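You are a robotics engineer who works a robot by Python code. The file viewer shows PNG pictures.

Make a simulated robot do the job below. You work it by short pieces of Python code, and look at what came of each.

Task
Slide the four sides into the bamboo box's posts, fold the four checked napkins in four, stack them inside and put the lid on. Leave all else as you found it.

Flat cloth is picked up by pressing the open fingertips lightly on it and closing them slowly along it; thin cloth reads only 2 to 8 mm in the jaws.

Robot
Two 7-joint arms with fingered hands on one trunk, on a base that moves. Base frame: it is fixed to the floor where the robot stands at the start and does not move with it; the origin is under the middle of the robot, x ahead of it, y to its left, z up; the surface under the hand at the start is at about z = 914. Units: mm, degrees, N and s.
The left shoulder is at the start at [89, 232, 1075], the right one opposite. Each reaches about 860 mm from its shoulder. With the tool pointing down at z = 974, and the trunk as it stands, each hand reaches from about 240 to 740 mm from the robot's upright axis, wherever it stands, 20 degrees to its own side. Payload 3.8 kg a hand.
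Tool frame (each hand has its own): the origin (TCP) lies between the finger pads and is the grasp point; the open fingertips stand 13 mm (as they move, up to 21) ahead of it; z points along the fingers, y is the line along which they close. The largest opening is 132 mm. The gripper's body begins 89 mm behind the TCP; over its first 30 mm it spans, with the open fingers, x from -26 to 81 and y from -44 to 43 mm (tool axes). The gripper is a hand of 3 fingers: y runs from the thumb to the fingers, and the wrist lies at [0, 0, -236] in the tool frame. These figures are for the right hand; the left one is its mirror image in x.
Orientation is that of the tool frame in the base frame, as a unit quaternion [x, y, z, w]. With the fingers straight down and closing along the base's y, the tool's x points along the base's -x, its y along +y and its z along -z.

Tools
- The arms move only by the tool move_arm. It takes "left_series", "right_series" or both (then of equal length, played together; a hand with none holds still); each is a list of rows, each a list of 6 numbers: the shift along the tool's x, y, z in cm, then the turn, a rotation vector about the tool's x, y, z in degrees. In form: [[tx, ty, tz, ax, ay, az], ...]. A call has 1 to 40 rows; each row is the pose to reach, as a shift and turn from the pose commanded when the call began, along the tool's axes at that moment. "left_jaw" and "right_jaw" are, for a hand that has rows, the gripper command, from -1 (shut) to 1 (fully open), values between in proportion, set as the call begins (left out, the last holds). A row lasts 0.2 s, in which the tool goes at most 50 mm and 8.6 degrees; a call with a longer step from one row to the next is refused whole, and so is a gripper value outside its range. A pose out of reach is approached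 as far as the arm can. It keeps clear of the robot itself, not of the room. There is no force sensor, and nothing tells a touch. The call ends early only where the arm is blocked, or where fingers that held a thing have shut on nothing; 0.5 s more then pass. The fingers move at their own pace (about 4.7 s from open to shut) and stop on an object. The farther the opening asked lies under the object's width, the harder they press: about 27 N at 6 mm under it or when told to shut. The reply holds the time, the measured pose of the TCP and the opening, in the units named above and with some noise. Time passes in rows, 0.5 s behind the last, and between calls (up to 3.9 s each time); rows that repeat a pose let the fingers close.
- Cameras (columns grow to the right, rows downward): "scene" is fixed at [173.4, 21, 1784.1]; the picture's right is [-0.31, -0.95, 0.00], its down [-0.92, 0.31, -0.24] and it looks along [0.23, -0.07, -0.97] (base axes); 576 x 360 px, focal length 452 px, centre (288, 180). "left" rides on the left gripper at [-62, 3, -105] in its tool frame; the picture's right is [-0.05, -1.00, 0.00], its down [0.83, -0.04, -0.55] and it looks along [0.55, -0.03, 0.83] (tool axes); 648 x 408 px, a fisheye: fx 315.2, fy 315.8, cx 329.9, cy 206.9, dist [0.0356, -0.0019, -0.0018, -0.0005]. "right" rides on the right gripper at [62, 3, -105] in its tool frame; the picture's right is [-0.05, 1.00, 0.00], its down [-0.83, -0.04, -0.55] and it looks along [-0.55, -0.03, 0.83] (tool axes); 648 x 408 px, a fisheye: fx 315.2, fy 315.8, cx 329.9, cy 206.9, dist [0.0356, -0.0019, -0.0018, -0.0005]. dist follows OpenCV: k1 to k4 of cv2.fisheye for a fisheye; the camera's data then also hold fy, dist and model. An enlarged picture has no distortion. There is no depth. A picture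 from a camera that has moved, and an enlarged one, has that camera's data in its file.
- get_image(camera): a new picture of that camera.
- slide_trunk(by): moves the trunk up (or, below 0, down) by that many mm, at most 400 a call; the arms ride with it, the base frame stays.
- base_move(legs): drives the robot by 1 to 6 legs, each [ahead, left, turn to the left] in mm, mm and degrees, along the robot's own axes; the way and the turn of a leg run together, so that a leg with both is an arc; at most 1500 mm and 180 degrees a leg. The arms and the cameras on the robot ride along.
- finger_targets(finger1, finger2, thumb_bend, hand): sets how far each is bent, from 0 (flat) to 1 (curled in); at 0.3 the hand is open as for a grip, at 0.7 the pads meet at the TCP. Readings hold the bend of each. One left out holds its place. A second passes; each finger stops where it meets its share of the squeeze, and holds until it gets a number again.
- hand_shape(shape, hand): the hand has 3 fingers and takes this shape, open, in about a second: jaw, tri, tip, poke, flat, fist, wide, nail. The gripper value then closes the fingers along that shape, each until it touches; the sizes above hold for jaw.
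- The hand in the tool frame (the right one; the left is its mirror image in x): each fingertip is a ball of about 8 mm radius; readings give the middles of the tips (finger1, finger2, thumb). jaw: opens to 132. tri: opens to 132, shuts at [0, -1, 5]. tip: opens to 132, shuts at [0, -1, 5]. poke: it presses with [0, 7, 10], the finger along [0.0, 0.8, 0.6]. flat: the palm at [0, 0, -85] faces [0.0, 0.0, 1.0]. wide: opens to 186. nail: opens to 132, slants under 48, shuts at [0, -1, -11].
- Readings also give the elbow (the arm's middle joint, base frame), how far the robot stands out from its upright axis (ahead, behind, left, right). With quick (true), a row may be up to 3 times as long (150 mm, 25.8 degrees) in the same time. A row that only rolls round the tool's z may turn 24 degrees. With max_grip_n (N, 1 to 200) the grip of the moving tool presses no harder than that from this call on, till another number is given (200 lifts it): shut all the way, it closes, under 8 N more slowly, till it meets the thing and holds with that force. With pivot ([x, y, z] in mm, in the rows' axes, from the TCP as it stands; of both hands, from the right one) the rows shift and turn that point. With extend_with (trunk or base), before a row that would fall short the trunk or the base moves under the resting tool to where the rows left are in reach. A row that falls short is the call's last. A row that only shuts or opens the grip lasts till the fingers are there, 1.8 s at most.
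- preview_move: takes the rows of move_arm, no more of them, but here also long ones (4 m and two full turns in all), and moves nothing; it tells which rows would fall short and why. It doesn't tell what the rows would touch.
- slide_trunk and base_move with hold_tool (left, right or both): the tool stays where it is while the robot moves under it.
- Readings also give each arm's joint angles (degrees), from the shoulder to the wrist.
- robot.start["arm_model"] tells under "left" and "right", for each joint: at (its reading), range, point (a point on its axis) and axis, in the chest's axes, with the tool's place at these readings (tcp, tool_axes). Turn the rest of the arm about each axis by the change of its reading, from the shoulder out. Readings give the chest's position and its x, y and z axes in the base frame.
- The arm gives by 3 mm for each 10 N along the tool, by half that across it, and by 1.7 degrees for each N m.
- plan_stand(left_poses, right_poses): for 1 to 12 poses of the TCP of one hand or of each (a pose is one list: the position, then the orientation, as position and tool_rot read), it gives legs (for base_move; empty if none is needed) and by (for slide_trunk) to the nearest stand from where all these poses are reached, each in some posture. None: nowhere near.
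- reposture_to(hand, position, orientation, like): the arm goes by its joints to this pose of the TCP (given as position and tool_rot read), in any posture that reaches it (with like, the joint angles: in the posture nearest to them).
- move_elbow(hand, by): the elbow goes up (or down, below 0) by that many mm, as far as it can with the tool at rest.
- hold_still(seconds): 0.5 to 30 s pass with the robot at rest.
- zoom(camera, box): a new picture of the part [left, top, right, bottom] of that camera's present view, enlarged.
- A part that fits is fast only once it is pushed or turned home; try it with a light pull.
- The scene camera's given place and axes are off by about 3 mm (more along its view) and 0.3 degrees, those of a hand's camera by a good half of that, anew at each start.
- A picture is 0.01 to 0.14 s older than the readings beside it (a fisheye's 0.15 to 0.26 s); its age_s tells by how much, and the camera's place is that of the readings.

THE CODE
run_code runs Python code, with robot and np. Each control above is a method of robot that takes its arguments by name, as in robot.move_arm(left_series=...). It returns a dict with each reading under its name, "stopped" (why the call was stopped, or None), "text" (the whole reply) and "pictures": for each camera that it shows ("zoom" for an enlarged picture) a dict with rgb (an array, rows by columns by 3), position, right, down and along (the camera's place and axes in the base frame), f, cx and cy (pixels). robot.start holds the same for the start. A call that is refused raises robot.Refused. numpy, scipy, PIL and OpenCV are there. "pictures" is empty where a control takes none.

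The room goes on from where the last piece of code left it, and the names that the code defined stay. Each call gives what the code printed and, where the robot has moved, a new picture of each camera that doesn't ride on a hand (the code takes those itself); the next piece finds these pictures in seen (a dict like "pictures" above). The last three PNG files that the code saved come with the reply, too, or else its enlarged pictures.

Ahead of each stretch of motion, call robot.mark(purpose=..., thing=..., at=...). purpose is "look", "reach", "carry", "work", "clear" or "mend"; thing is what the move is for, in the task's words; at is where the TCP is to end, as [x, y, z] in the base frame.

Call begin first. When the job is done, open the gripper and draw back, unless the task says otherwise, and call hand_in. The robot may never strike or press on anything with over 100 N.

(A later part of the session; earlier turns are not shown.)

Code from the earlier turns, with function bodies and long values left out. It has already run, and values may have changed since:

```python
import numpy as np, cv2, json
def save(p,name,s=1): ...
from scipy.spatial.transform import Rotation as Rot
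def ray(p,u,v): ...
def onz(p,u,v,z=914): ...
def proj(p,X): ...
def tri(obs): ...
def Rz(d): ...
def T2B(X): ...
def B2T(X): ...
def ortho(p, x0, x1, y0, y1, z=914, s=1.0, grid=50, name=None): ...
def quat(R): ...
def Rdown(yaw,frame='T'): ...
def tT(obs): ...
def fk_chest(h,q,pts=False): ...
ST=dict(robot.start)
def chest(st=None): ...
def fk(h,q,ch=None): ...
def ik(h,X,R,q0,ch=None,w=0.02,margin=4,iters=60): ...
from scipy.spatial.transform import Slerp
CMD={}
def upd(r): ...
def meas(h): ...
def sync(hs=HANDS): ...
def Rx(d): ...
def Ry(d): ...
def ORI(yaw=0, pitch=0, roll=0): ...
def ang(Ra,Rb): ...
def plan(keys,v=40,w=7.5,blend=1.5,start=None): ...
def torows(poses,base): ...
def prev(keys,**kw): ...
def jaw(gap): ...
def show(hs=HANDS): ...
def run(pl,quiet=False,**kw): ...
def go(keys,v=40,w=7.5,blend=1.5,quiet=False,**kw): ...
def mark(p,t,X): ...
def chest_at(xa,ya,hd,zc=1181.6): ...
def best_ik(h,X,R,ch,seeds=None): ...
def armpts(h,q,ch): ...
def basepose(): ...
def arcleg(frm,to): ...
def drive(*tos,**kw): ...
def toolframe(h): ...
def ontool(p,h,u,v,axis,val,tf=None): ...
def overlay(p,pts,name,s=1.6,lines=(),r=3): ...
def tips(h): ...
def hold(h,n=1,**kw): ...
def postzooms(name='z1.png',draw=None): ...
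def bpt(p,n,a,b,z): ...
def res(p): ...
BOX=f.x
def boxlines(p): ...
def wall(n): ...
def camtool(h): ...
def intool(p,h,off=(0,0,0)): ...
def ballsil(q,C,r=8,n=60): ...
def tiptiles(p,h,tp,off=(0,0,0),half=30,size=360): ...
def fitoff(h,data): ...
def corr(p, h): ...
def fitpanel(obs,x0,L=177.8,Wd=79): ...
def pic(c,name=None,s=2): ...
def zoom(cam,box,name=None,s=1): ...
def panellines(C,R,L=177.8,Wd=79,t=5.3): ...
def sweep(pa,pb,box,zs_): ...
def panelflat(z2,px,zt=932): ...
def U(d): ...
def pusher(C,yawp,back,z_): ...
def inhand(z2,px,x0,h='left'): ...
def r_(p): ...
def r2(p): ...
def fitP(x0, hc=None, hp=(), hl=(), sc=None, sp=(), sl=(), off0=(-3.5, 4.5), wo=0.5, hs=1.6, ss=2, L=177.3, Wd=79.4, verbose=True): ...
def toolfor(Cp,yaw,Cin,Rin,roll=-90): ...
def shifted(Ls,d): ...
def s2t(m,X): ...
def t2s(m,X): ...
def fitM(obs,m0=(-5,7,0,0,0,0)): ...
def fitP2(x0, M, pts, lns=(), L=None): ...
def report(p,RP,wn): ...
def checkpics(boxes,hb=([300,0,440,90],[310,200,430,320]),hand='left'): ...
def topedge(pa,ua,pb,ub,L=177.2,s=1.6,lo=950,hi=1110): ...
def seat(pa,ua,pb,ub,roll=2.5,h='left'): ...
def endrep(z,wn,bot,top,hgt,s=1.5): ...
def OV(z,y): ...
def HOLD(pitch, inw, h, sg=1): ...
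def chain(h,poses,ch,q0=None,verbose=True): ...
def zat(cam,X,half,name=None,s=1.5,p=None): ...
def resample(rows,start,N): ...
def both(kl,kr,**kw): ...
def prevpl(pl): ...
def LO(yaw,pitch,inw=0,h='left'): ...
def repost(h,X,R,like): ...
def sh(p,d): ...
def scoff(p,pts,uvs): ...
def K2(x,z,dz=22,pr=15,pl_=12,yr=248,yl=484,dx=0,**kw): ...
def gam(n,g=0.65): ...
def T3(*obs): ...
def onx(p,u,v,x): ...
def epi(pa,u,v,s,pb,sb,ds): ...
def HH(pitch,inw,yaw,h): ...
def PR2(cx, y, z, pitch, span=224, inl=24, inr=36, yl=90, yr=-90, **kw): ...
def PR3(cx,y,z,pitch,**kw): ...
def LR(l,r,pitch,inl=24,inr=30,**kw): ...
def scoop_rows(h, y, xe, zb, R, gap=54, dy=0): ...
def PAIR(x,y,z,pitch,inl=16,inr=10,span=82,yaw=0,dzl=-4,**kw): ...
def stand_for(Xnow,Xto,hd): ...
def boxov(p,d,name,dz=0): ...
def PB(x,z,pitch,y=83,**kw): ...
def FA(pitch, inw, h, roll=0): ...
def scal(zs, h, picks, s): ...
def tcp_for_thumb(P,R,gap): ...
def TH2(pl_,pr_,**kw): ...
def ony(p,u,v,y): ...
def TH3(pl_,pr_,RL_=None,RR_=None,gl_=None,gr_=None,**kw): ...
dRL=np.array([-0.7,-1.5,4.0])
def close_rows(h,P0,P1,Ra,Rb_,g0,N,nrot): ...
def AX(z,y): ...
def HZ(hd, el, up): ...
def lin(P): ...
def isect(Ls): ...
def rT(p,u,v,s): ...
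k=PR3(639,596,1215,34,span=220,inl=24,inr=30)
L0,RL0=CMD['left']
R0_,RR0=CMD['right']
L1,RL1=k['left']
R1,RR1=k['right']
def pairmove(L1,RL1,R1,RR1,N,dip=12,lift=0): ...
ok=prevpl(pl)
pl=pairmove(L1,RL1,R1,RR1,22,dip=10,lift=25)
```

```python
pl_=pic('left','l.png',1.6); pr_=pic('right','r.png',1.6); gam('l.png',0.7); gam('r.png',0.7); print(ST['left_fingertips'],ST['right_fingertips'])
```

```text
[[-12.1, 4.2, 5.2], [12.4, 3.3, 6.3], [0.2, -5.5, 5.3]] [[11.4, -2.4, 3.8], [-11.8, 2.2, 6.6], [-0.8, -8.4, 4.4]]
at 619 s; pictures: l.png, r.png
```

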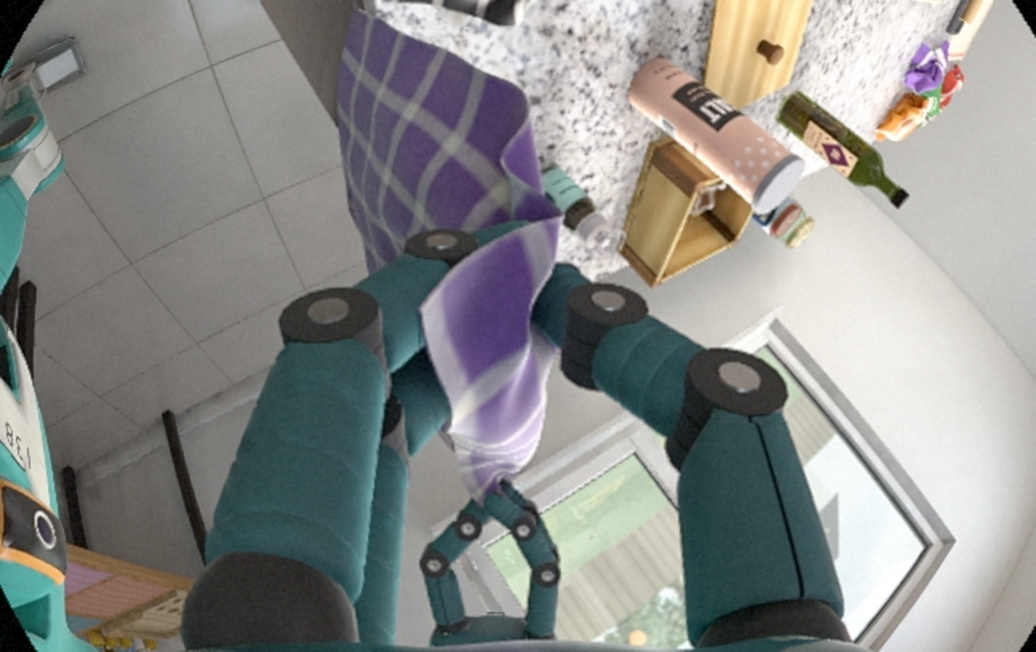

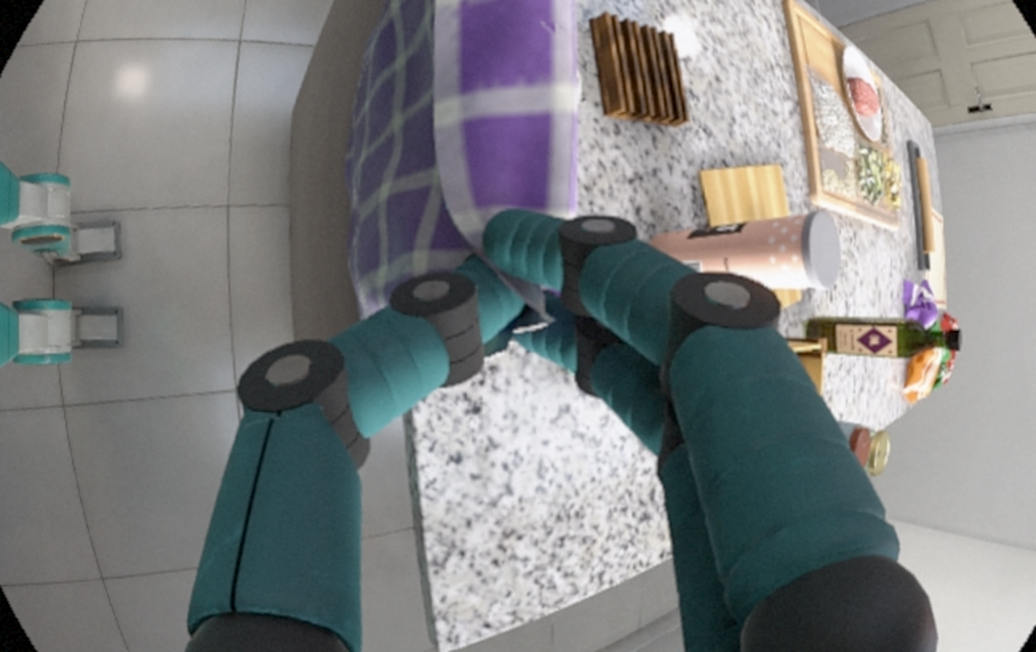

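```python
mark('carry','purple napkin',[407,552,1213])
drive((280,1020,-90))
```

```text
stopped None base [ 276.9 1019.2  -90.6] chest [599.6, 891.1, 1181.6] out [500.0, 280.0, 540.0, 530.0]
left T [ 405.6  550.6 1212.9] err [0. 0. 0.] aerr 0.0 gap 0.0 q [ 101   78  -58  117   98  -69 -119] elb [ 755.  802. 1303.]
right T [ 184.4  558.1 1214.2] err [0. 0. 0.] aerr 0.0 gap 0.0 q [132  79 -98 118 109 -45  57] elb [-180.  844. 1379.]
at 623 s; pictures: scene
```

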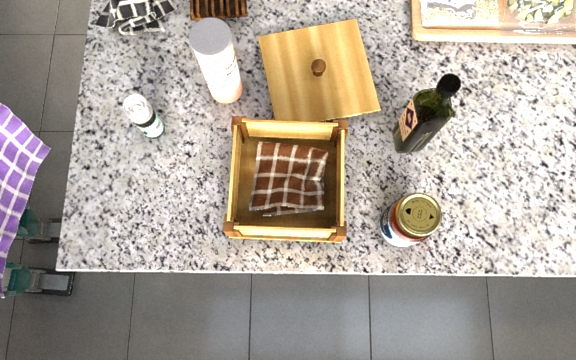

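```python
pl_=pic('left','l.png',1.6); pr_=pic('right','r.png',1.6); gam('l.png',0.7); gam('r.png',0.7); zs=zoom('scene',[0,110,240,290],'s.png',2)
print(np.round(ST['left_fingertips']),ST['right_fingertips'])
```

```text
[[-12.   4.   5.]
 [ 12.   3.   6.]
 [  0.  -6.   5.]] [[11.4, -2.4, 3.8], [-11.8, 2.2, 6.6], [-0.8, -8.4, 4.4]]
at 623 s; pictures: l.png, r.png, s.png
```

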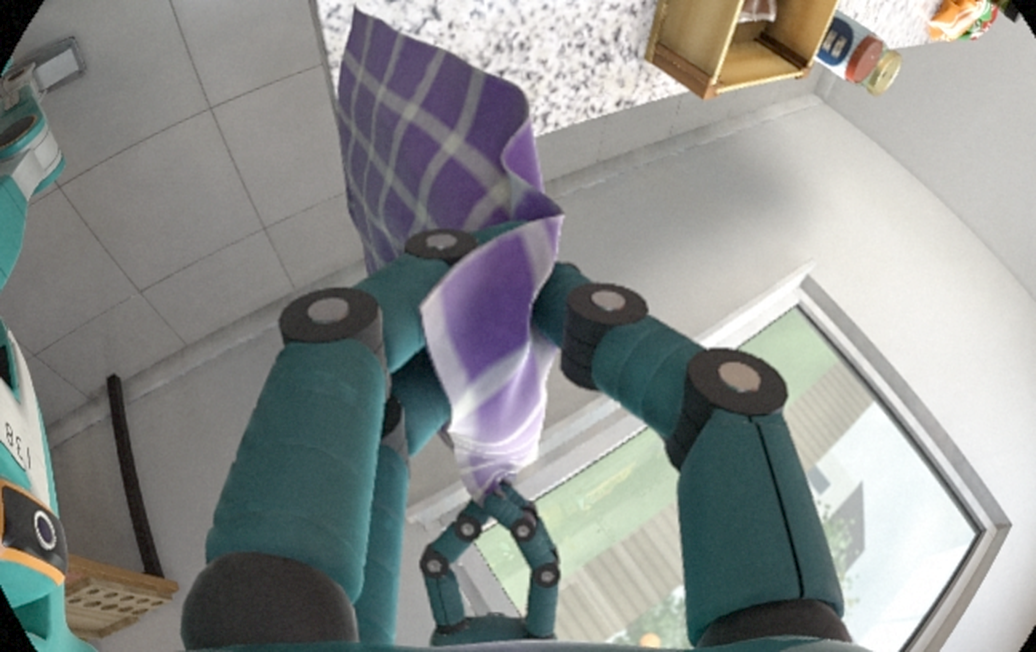

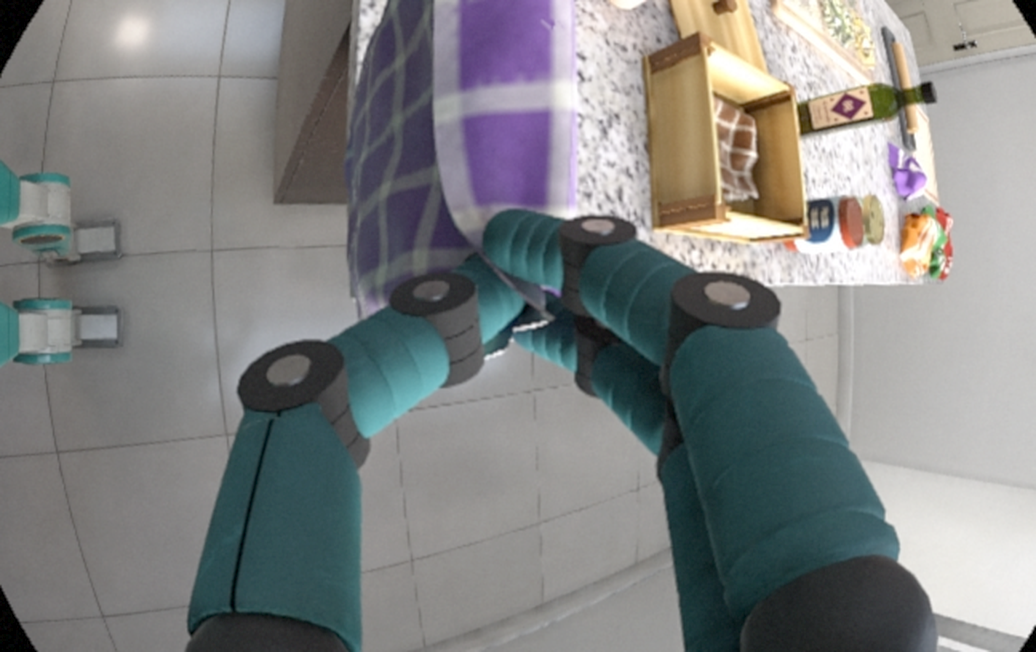

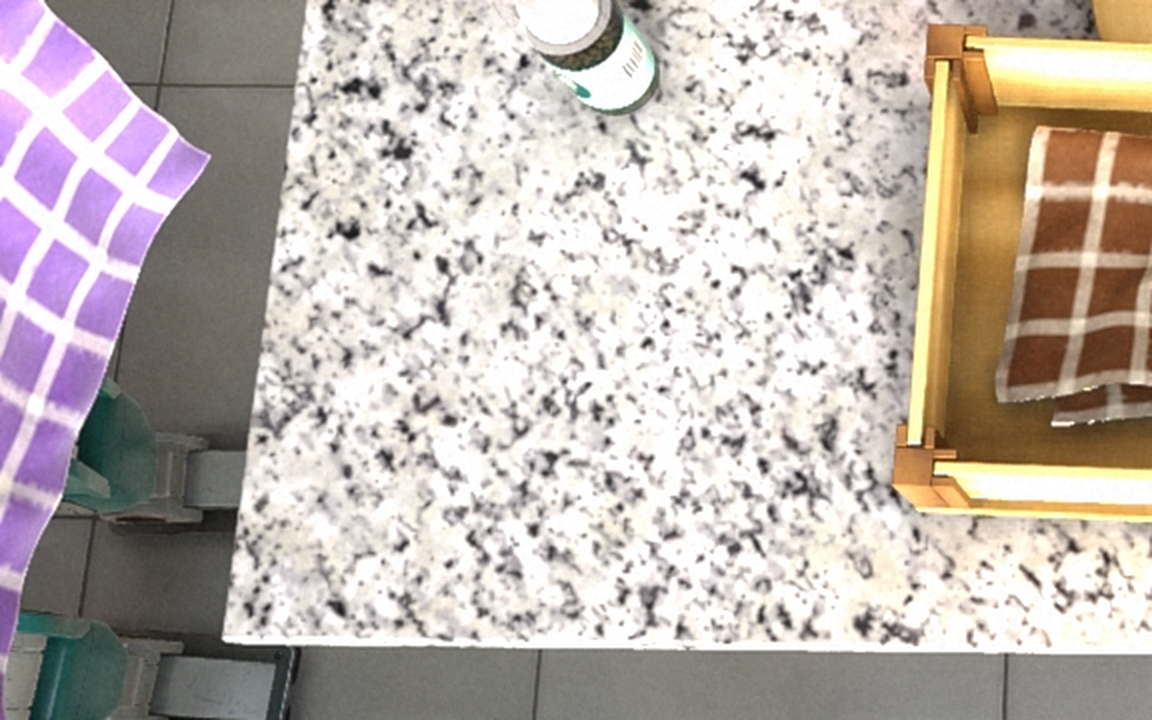

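```python
print(BOX)
# counter corner and edges from the right camera
for (u,v) in [(353,283),(600,284),(800,285)]: print('R edge',B2T(onz(pr_,u/1.6,v/1.6,917.5)).round(1))
for (u,v) in [(538,138),(620,113),(319,2),(335,75)]: print('L edge',B2T(onz(pl_,u/1.6,v/1.6,915)).round(1))
for (u,v) in [(224,638),(700,643),(308,0)]: print('S',B2T(onz(zs,u/2,v/2,914)).round(1))
print(T3((pl_,356,8,1.6),(sh(zs,(-2,12,0)),210,155,2)))
boxov(pr_,(-2,11),'r.png',dz=2); boxov(pl_,(-2,11),'l.png')
```

```text
[ 359.7   79.4   -1.7  106.7   16.6    9.7    4.  1001.5]
R edge [202.5 531.  917.5]
R edge [193.3 278.7 917.5]
R edge [ 185.2 -165.4  917.5]
L edge [187.8 338.7 915. ]
L edge [186.7 225.8 915. ]
L edge [382.8 529.3 915. ]
L edge [322.7 528.9 915. ]
S [192.3 514.5 914. ]
S [192.1 289.6 914. ]
S [514.7 513.7 914. ]
(array([402.3, 522.9, 993.3]), array([2.1, 2.1]))
at 623 s; pictures: r.png, l.png
```

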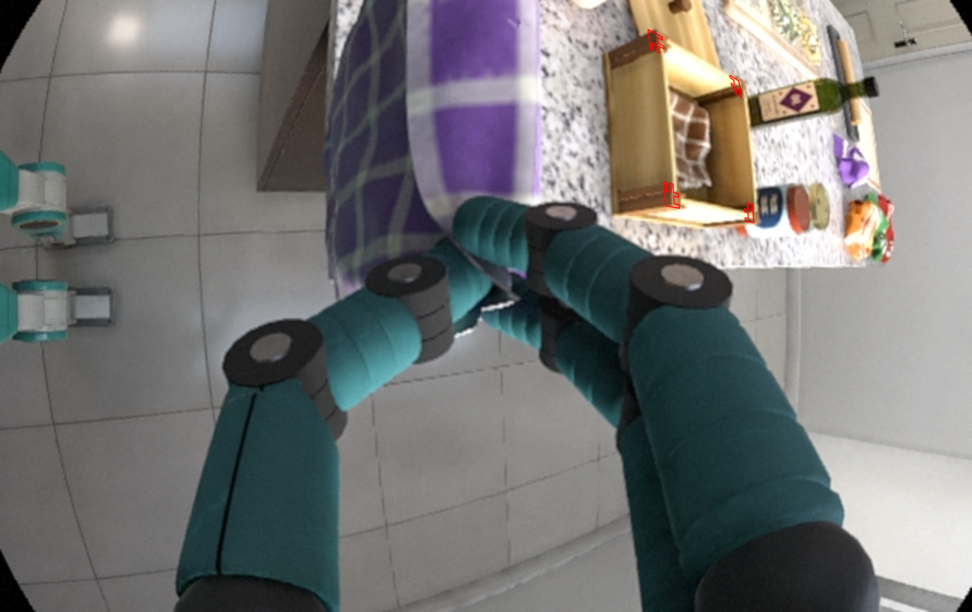

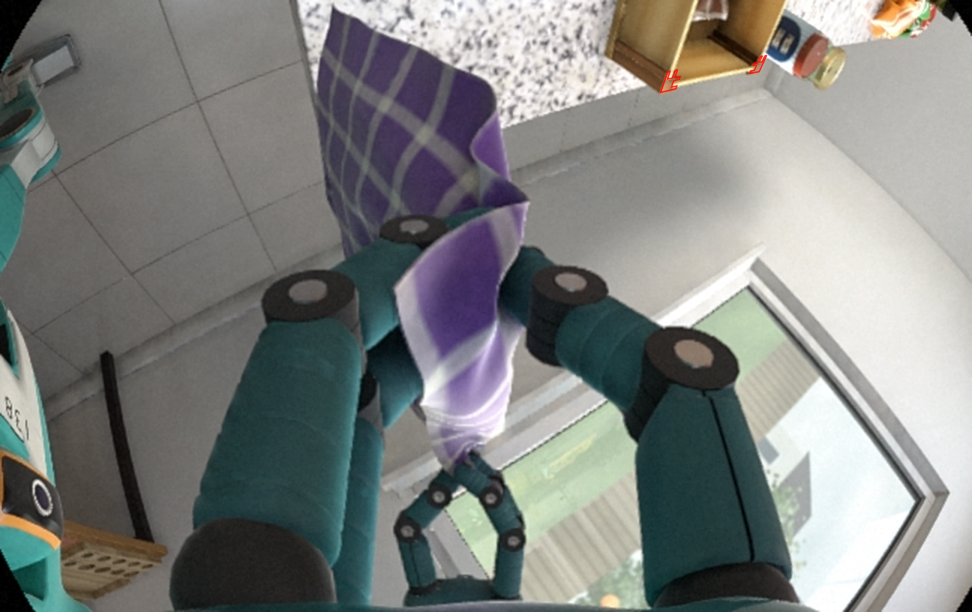

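```python
def LR2(cx,y,z,pitch,span=221,dz=-11,dy=0,**kw): return LR((cx+span/2,y-2+dy,z-2+dz),(cx-span/2,y+2,z),pitch,**kw)
keys=[LR2(296,575,1180,32),LR2(296,572,1143,30),LR2(296,484,1110,30),LR2(295,414,1075,30),LR2(288,350,1054,30,dy=4)]
pl=plan(keys,v=16,w=5,blend=1.5)
if prevpl(pl):
    mark('work','purple napkin',keys[-1]['left'][0]); run(pl)
```

```text
23 rows: every row is in reach
left T [ 397.6  352.  1040.9] err [-0.9  0.  -0.1] aerr 0.2 gap 0.0 q [  88   51  -67   73   92  -56 -146] elb [ 664.  705. 1206.]
right T [ 176.8  352.1 1054.2] err [-0.7  0.1  0.2] aerr 0.2 gap 0.0 q [102  52 -92  69 121 -42  21] elb [ -93.  710. 1266.]
at 628 s; pictures: scene
```

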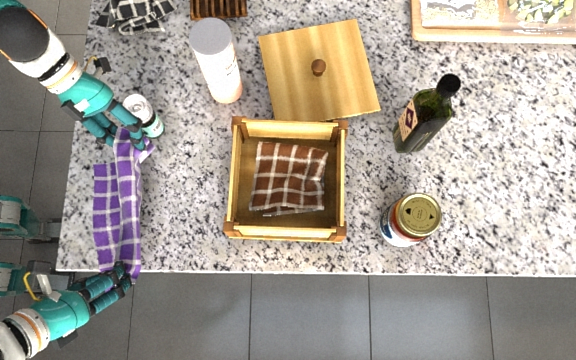

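```python
pl_=pic('left','l.png',1.6); pr_=pic('right','r.png',1.6); gam('l.png',0.7); gam('r.png',0.7); zs=zoom('scene',[0,110,300,298],'s.png',2)
```

```text
at 628 s; pictures: l.png, r.png, s.png
```

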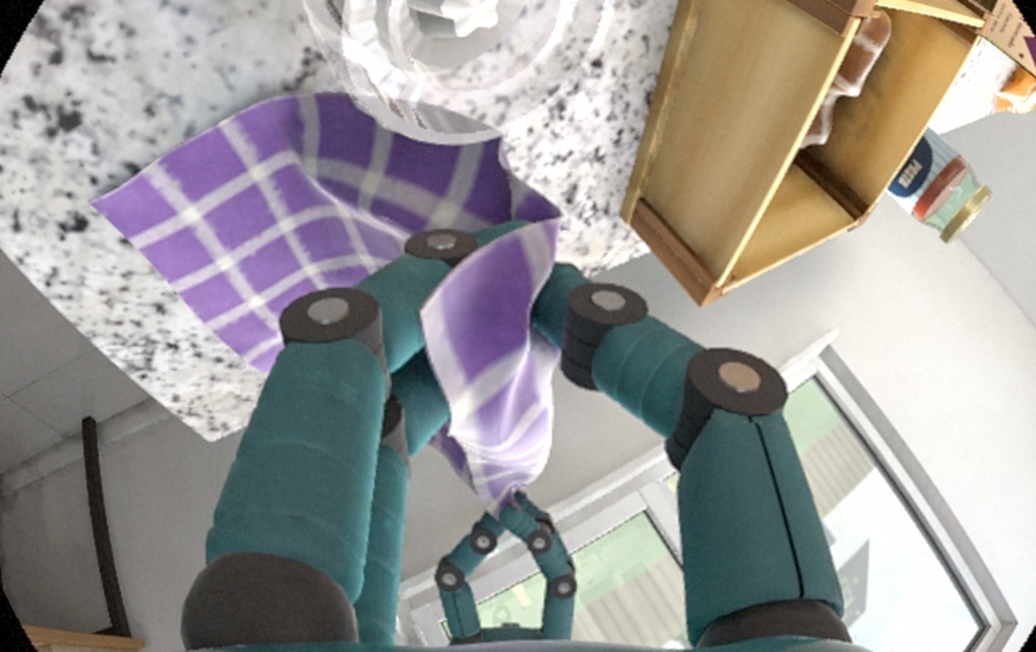

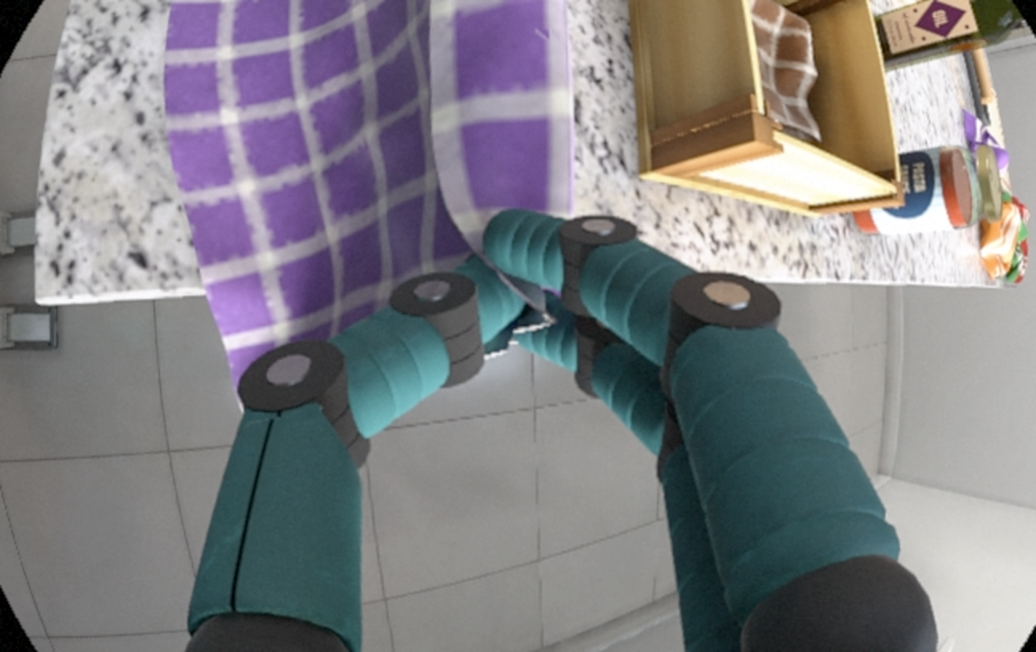

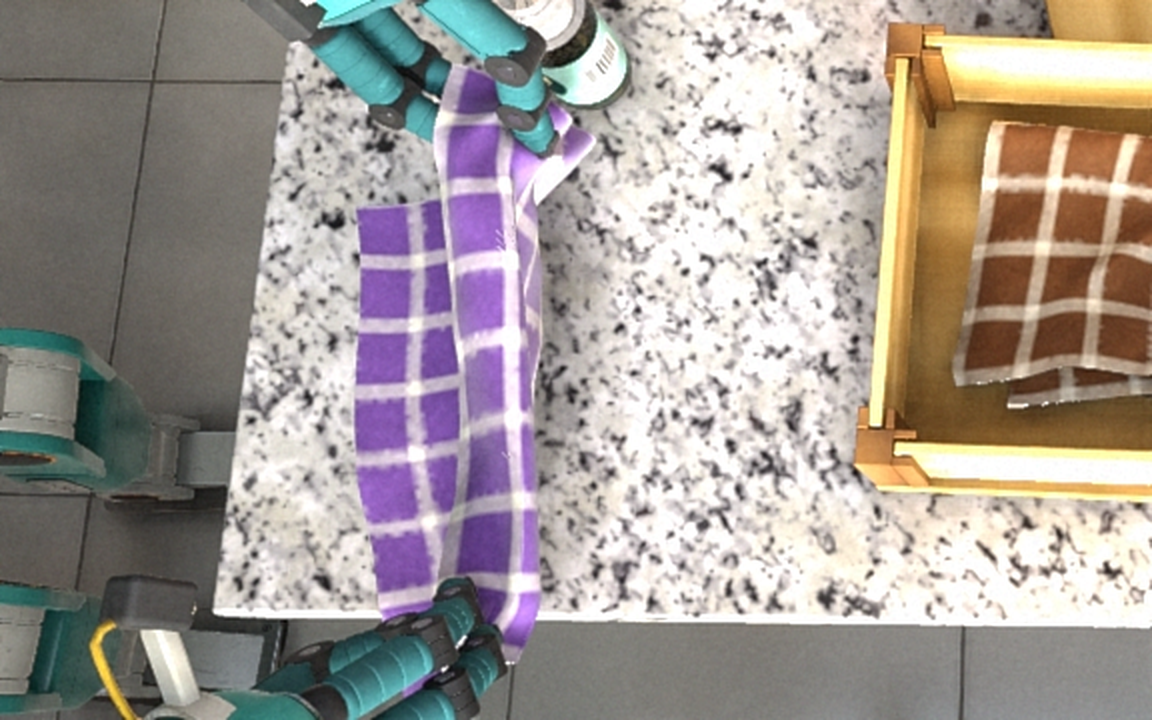

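```python
d_=np.array([-3,15,0])
for (u,v) in [(358,210),(357,330),(357,440),(375,560),(380,612),(440,200)]: print('S',(B2T(onz(zs,u/2,v/2,915))+d_).round(1))
for (u,v) in [(170,5),(165,110),(185,230),(205,290),(36,300),(70,2)]: print('R',B2T(onz(pr_,u/1.6,v/1.6,918)).round(1))
for (u,v) in [(91,205),(210,325),(265,372),(220,122),(208,440)]: print('L',B2T(onz(pl_,u/1.6,v/1.6,916)).round(1))
za=zoom('scene',[90,115,170,165],'s.png',1.8); zb=zoom('scene',[75,245,155,295],'s2.png',1.8)
print([ (proj(sh(za,(-4,15,0)),T2B(t))*1.8).round() for t in tips('left')],[ (proj(sh(zb,(0,15,0)),T2B(t))*1.8).round() for t in tips('right')])
zr=zoom('right',[240,90,420,270],'r.png',1.4); gam('r.png',0.7)
```

```text
S [394.6 481.2 915. ]
S [330.9 474.6 915. ]
S [274.3 468.3 915. ]
S [214.7 452.6 915. ]
S [189.4 447.4 915. ]
S [400.4 439.  915. ]
R [329.1 468.  918. ]
R [271.7 462.3 918. ]
R [214.6 449.6 918. ]
R [187.3 440.8 918. ]
R [188.5 524.5 918. ]
R [335. 524. 918.]
L [393.6 480.7 916. ]
L [298.6 469.4 916. ]
L [239.5 461.2 916. ]
L [402.9 417.9 916. ]
L [193.4 528.6 916. ]
[array([662., 332.]), array([599., 475.]), array([678., 391.])] [array([597., 309.]), array([701., 468.]), array([600., 397.])]
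at 628 s; pictures: s.png, s2.png, r.png
```

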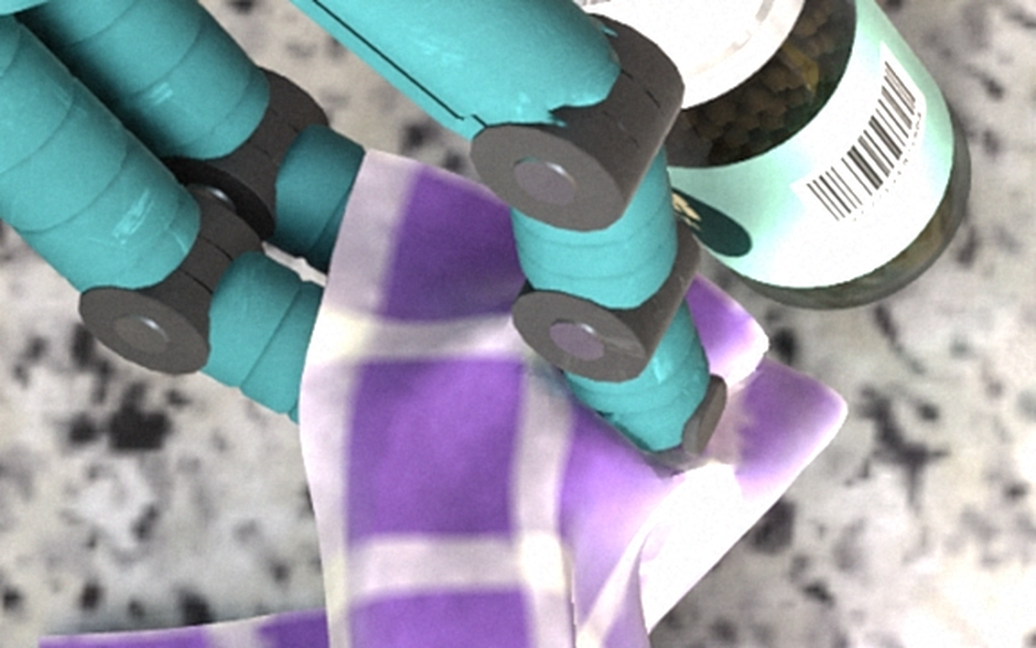

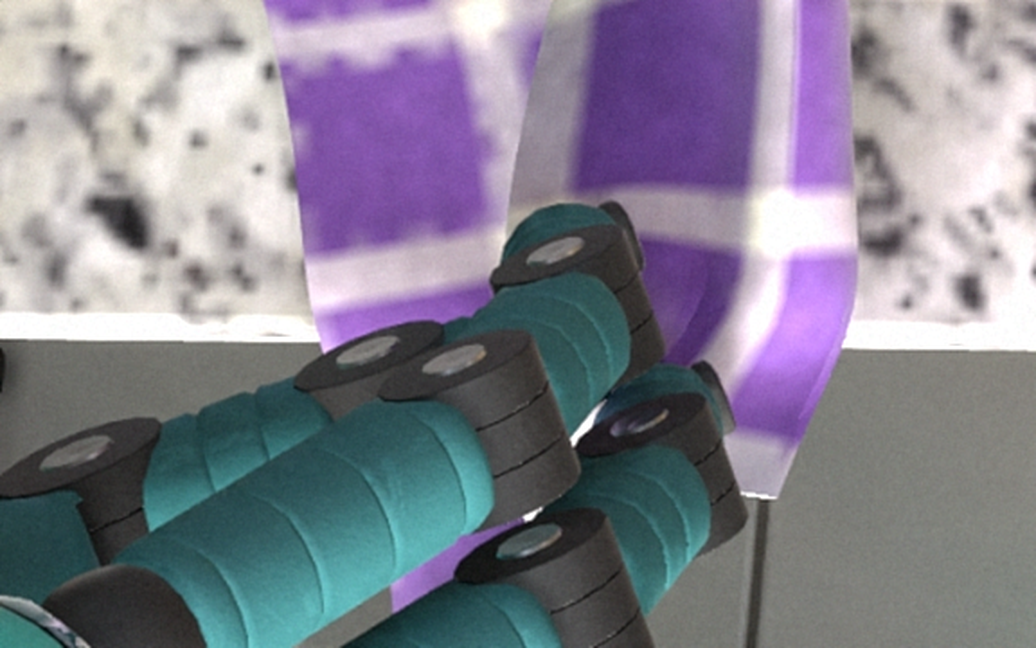

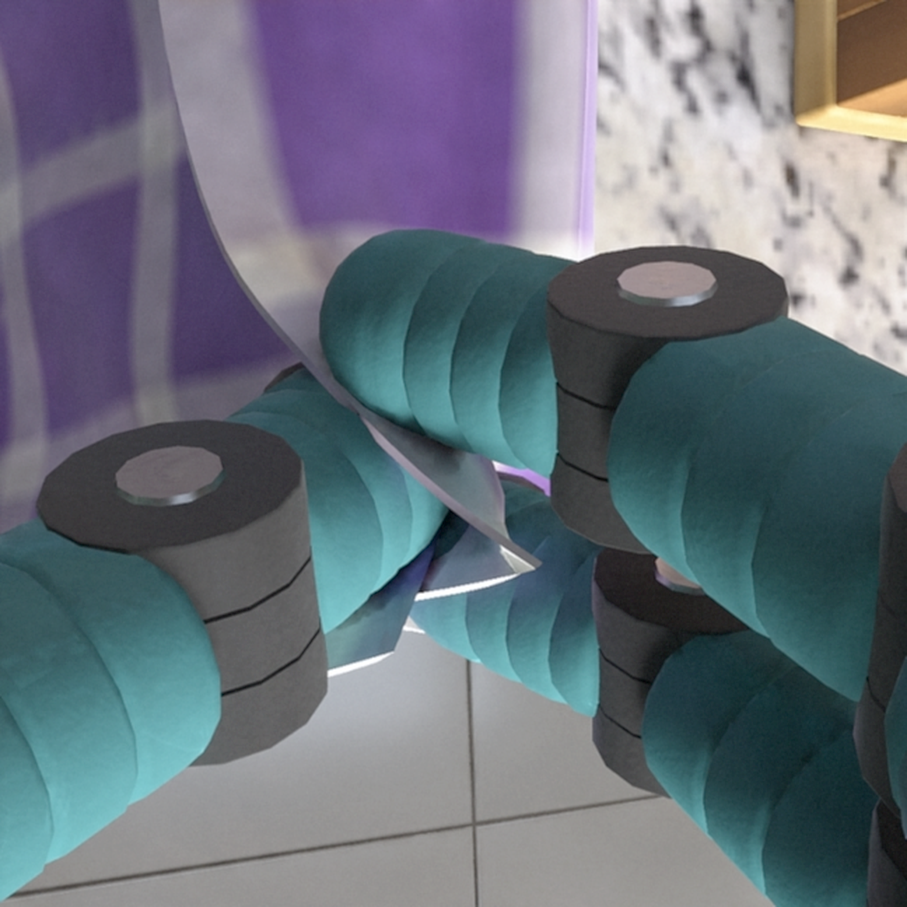

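```python
def LD(xr,y,z,pitch,dy=0,dz=-38,span=217,inl=15,**kw): return LR((xr+span,y+dy,z+dz),(xr,y,z),pitch,inl=inl,**kw)
keys=[LD(178,400,1120,30,dz=-28,inl=20),LD(182,470,1180,30),LD(182,560,1190,30),LD(182,572,1152,30),LD(182,486,1115,30,dy=4),LD(180,416,1080,30,dy=8,dz=-37),LD(174,325,1052,30,dy=11,dz=-36)]
pl=plan(keys,v=18,w=5,blend=1.5)
if prevpl(pl):
    mark('mend','purple napkin',keys[-1]['left'][0]); run(pl)
```

```text
34 rows: every row is in reach
left T [ 390.   336.5 1015.8] err [-1.   0.5 -0.2] aerr 0.1 gap 0.0 q [  91   45  -72   68   83  -59 -139] elb [ 630.  691. 1208.]
right T [ 173.1  325.2 1052.7] err [-0.9  0.2  0.7] aerr 0.2 gap 0.0 q [100  47 -88  58 122 -46  15] elb [ -73.  698. 1248.]
at 636 s; pictures: scene
```

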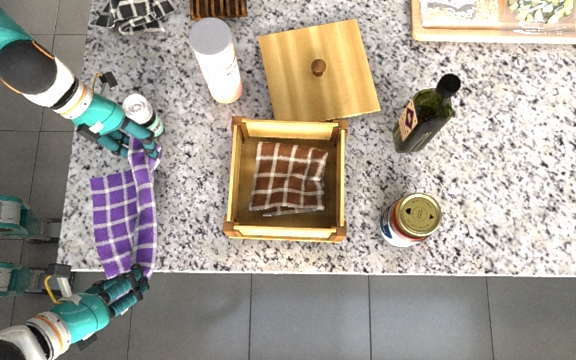

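```python
pl_=pic('left','l.png',1.6); pr_=pic('right','r.png',1.6); gam('l.png',0.7); gam('r.png',0.7); zs=zoom('scene',[0,110,300,298],'s.png',2)
```

```text
at 636 s; pictures: l.png, r.png, s.png
```

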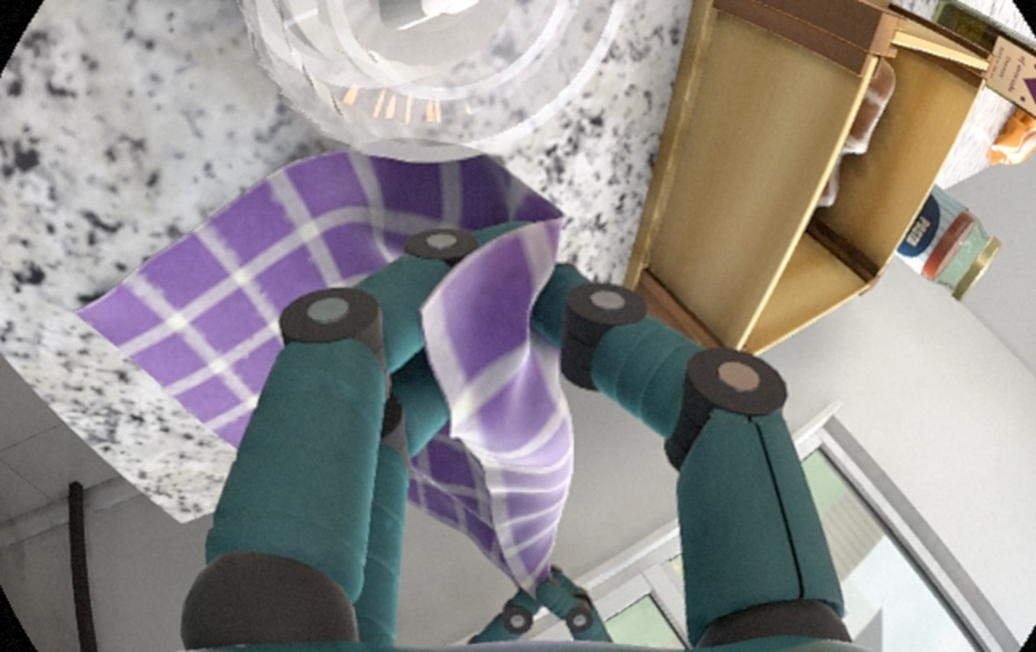

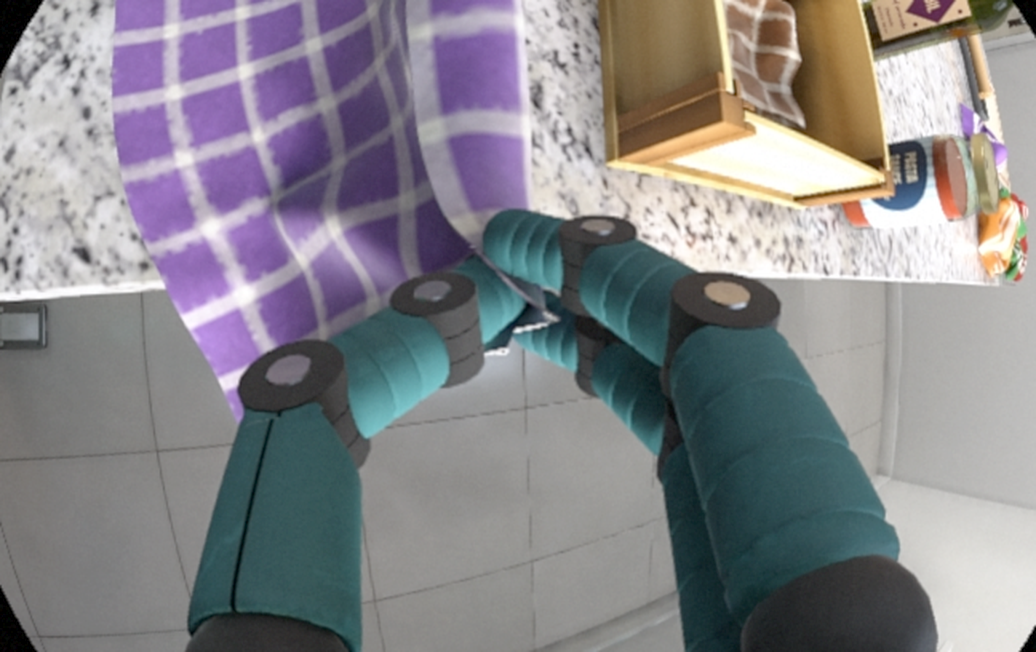

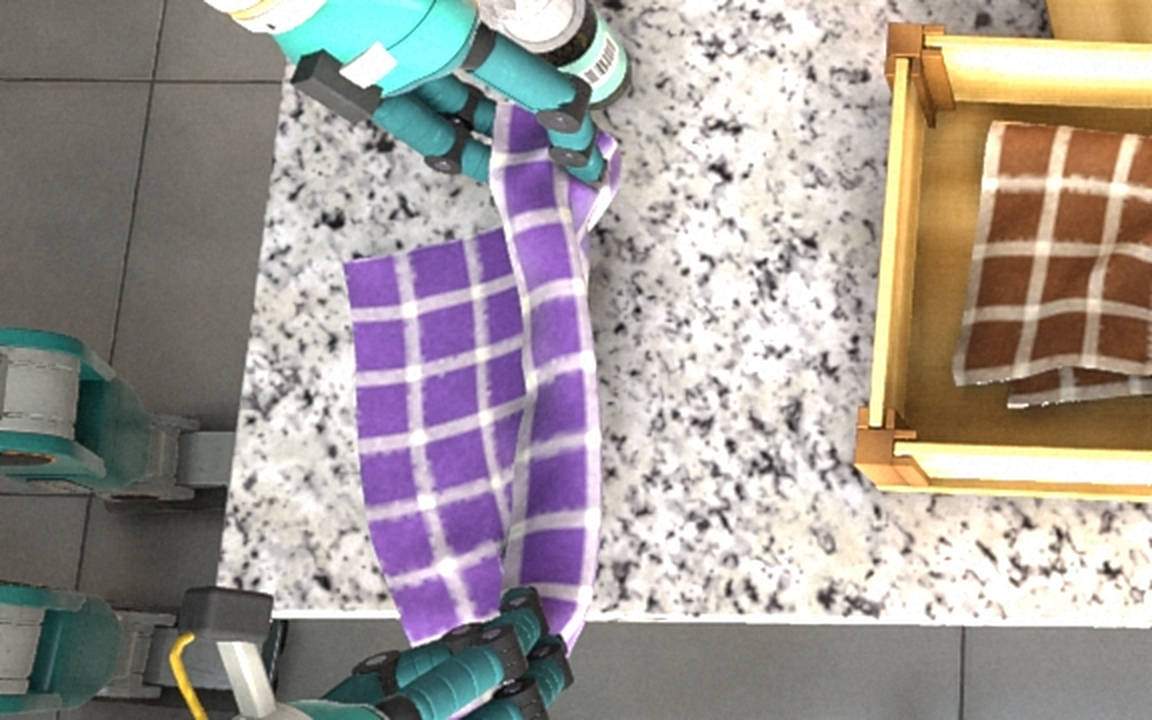

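```python
keys=[LD(176,380,1095,30,dz=-14,dy=-8,inl=18),LD(180,450,1135,30,dz=-2,dy=-20,inl=20,span=219),LD(182,505,1150,30,dz=-2,dy=-22,inl=20,span=219)]
pl=plan(keys,v=18,w=5,blend=1.5)
if prevpl(pl):
    mark('mend','purple napkin',keys[-1]['left'][0]); run(pl)
```

```text
14 rows: every row is in reach
left T [ 400.2  483.3 1148.4] err [-0.8  0.3  0.4] aerr 0.2 gap 0.0 q [  98   68  -65  105   92  -68 -122] elb [ 724.  759. 1279.]
right T [ 181.4  504.8 1149.9] err [-0.6 -0.2 -0.1] aerr 0.2 gap 0.0 q [120  73 -97 109 110 -42  50] elb [-166.  799. 1349.]
at 639 s; pictures: scene
```

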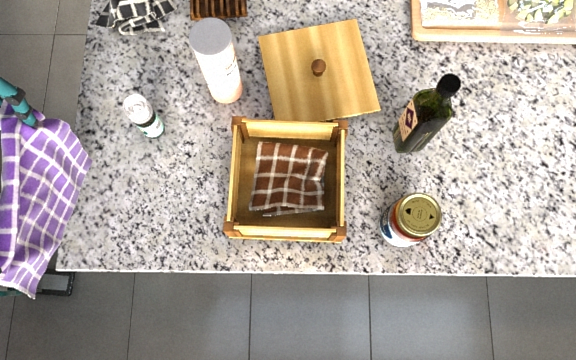

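```python
pl_=pic('left','l.png',1.6); pr_=pic('right','r.png',1.6); gam('l.png',0.7); gam('r.png',0.7); zs=zoom('scene',[0,110,300,298],'s.png',2)
```

```text
at 641 s; pictures: l.png, r.png, s.png
```

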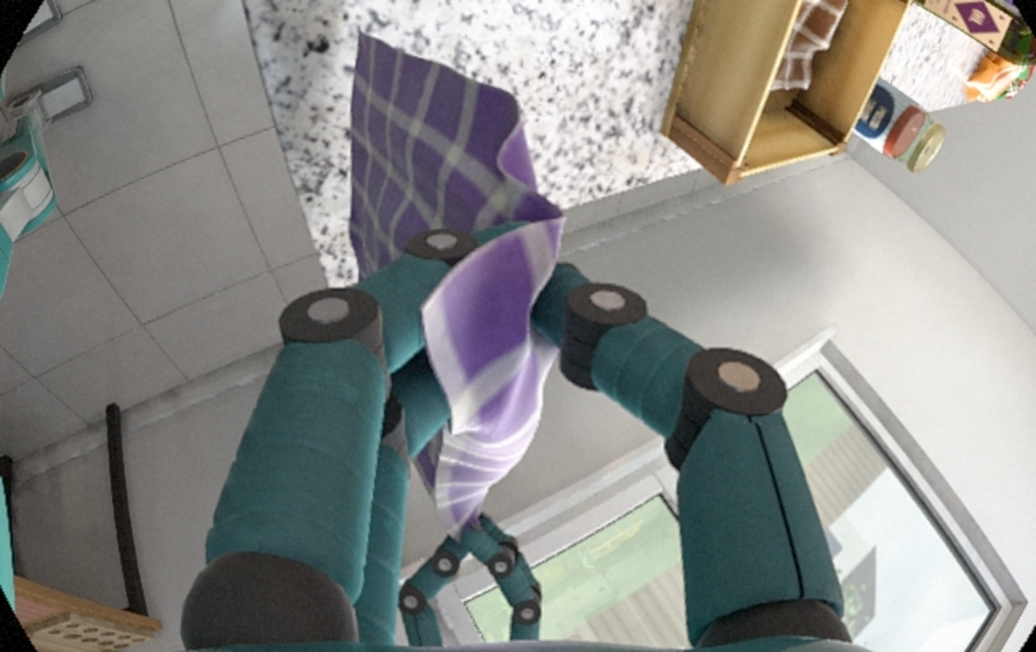

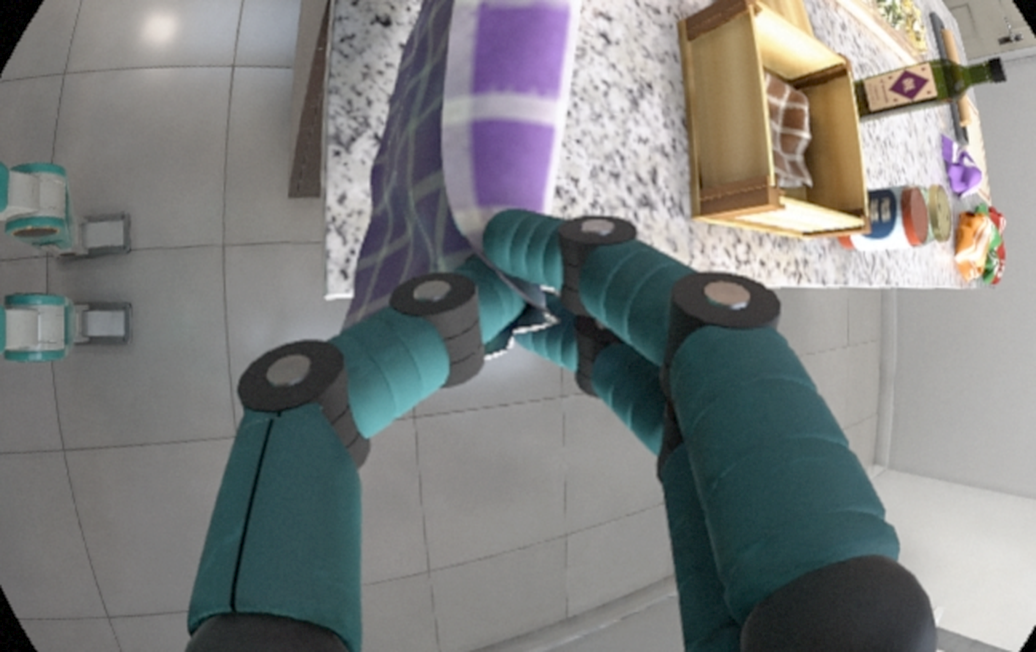

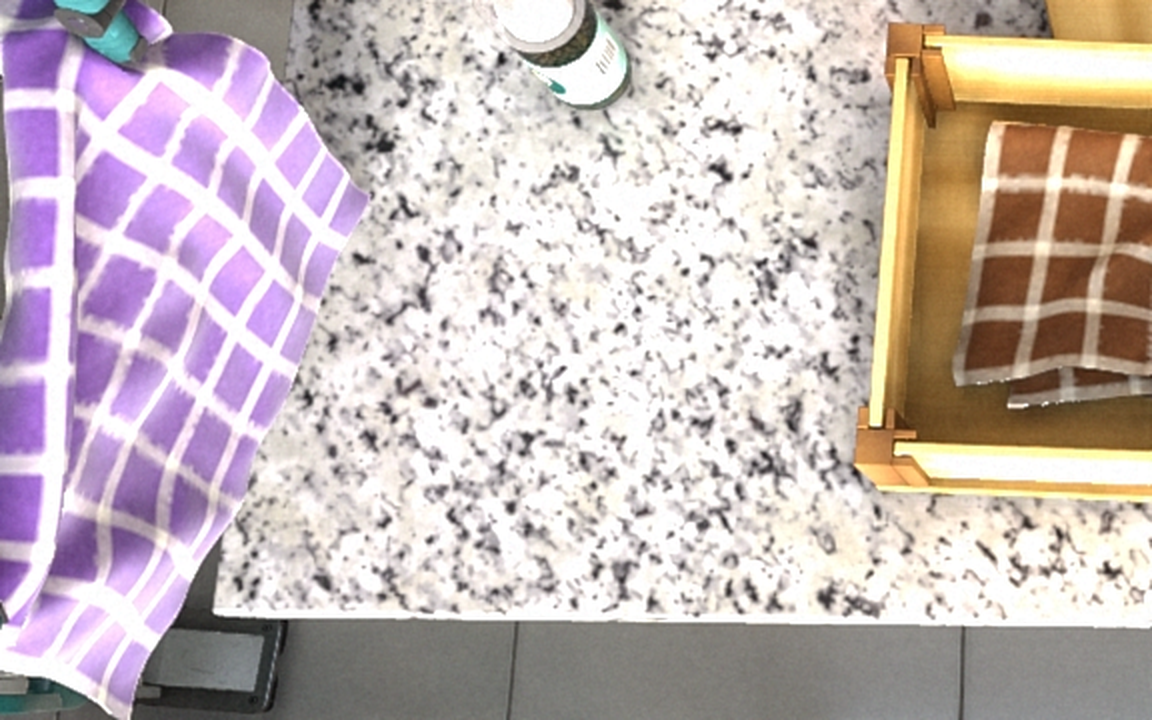

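```python
keys=[LD(186,505,1146,30,dz=20,dy=-12,inl=22,span=219),LD(186,470,1112,30,dz=20,dy=-12,inl=22,span=219),LD(184,410,1078,30,dz=16,dy=-14,inl=22,span=219),LD(180,365,1058,30,dz=14,dy=-16,inl=22,span=219)]
pl=plan(keys,v=15,w=5,blend=1.5)
if prevpl(pl):
    mark('work','purple napkin',keys[-1]['left'][0]); run(pl)
```

```text
15 rows: every row is in reach
left T [ 398.1  348.5 1072.9] err [-0.9 -0.5  0.9] aerr 0.2 gap 0.0 q [  92   51  -67   71   92  -60 -146] elb [ 655.  702. 1225.]
right T [ 179.1  364.7 1058.8] err [-0.9 -0.3  0.8] aerr 0.2 gap 0.0 q [103  54 -93  74 118 -41  24] elb [-101.  716. 1272.]
at 645 s; pictures: scene
```

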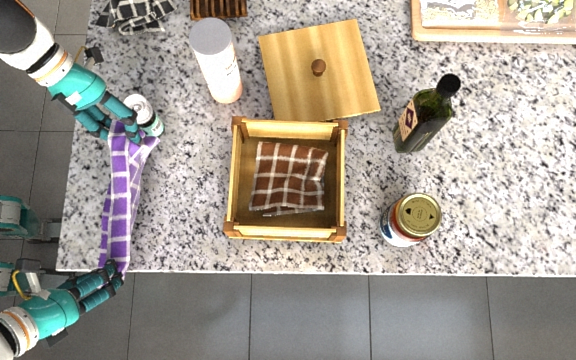

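```python
pl_=pic('left','l.png',1.6); pr_=pic('right','r.png',1.6); gam('l.png',0.7); gam('r.png',0.7); zs=zoom('scene',[0,110,300,298],'s.png',2)
```

```text
at 645 s; pictures: l.png, r.png, s.png
```

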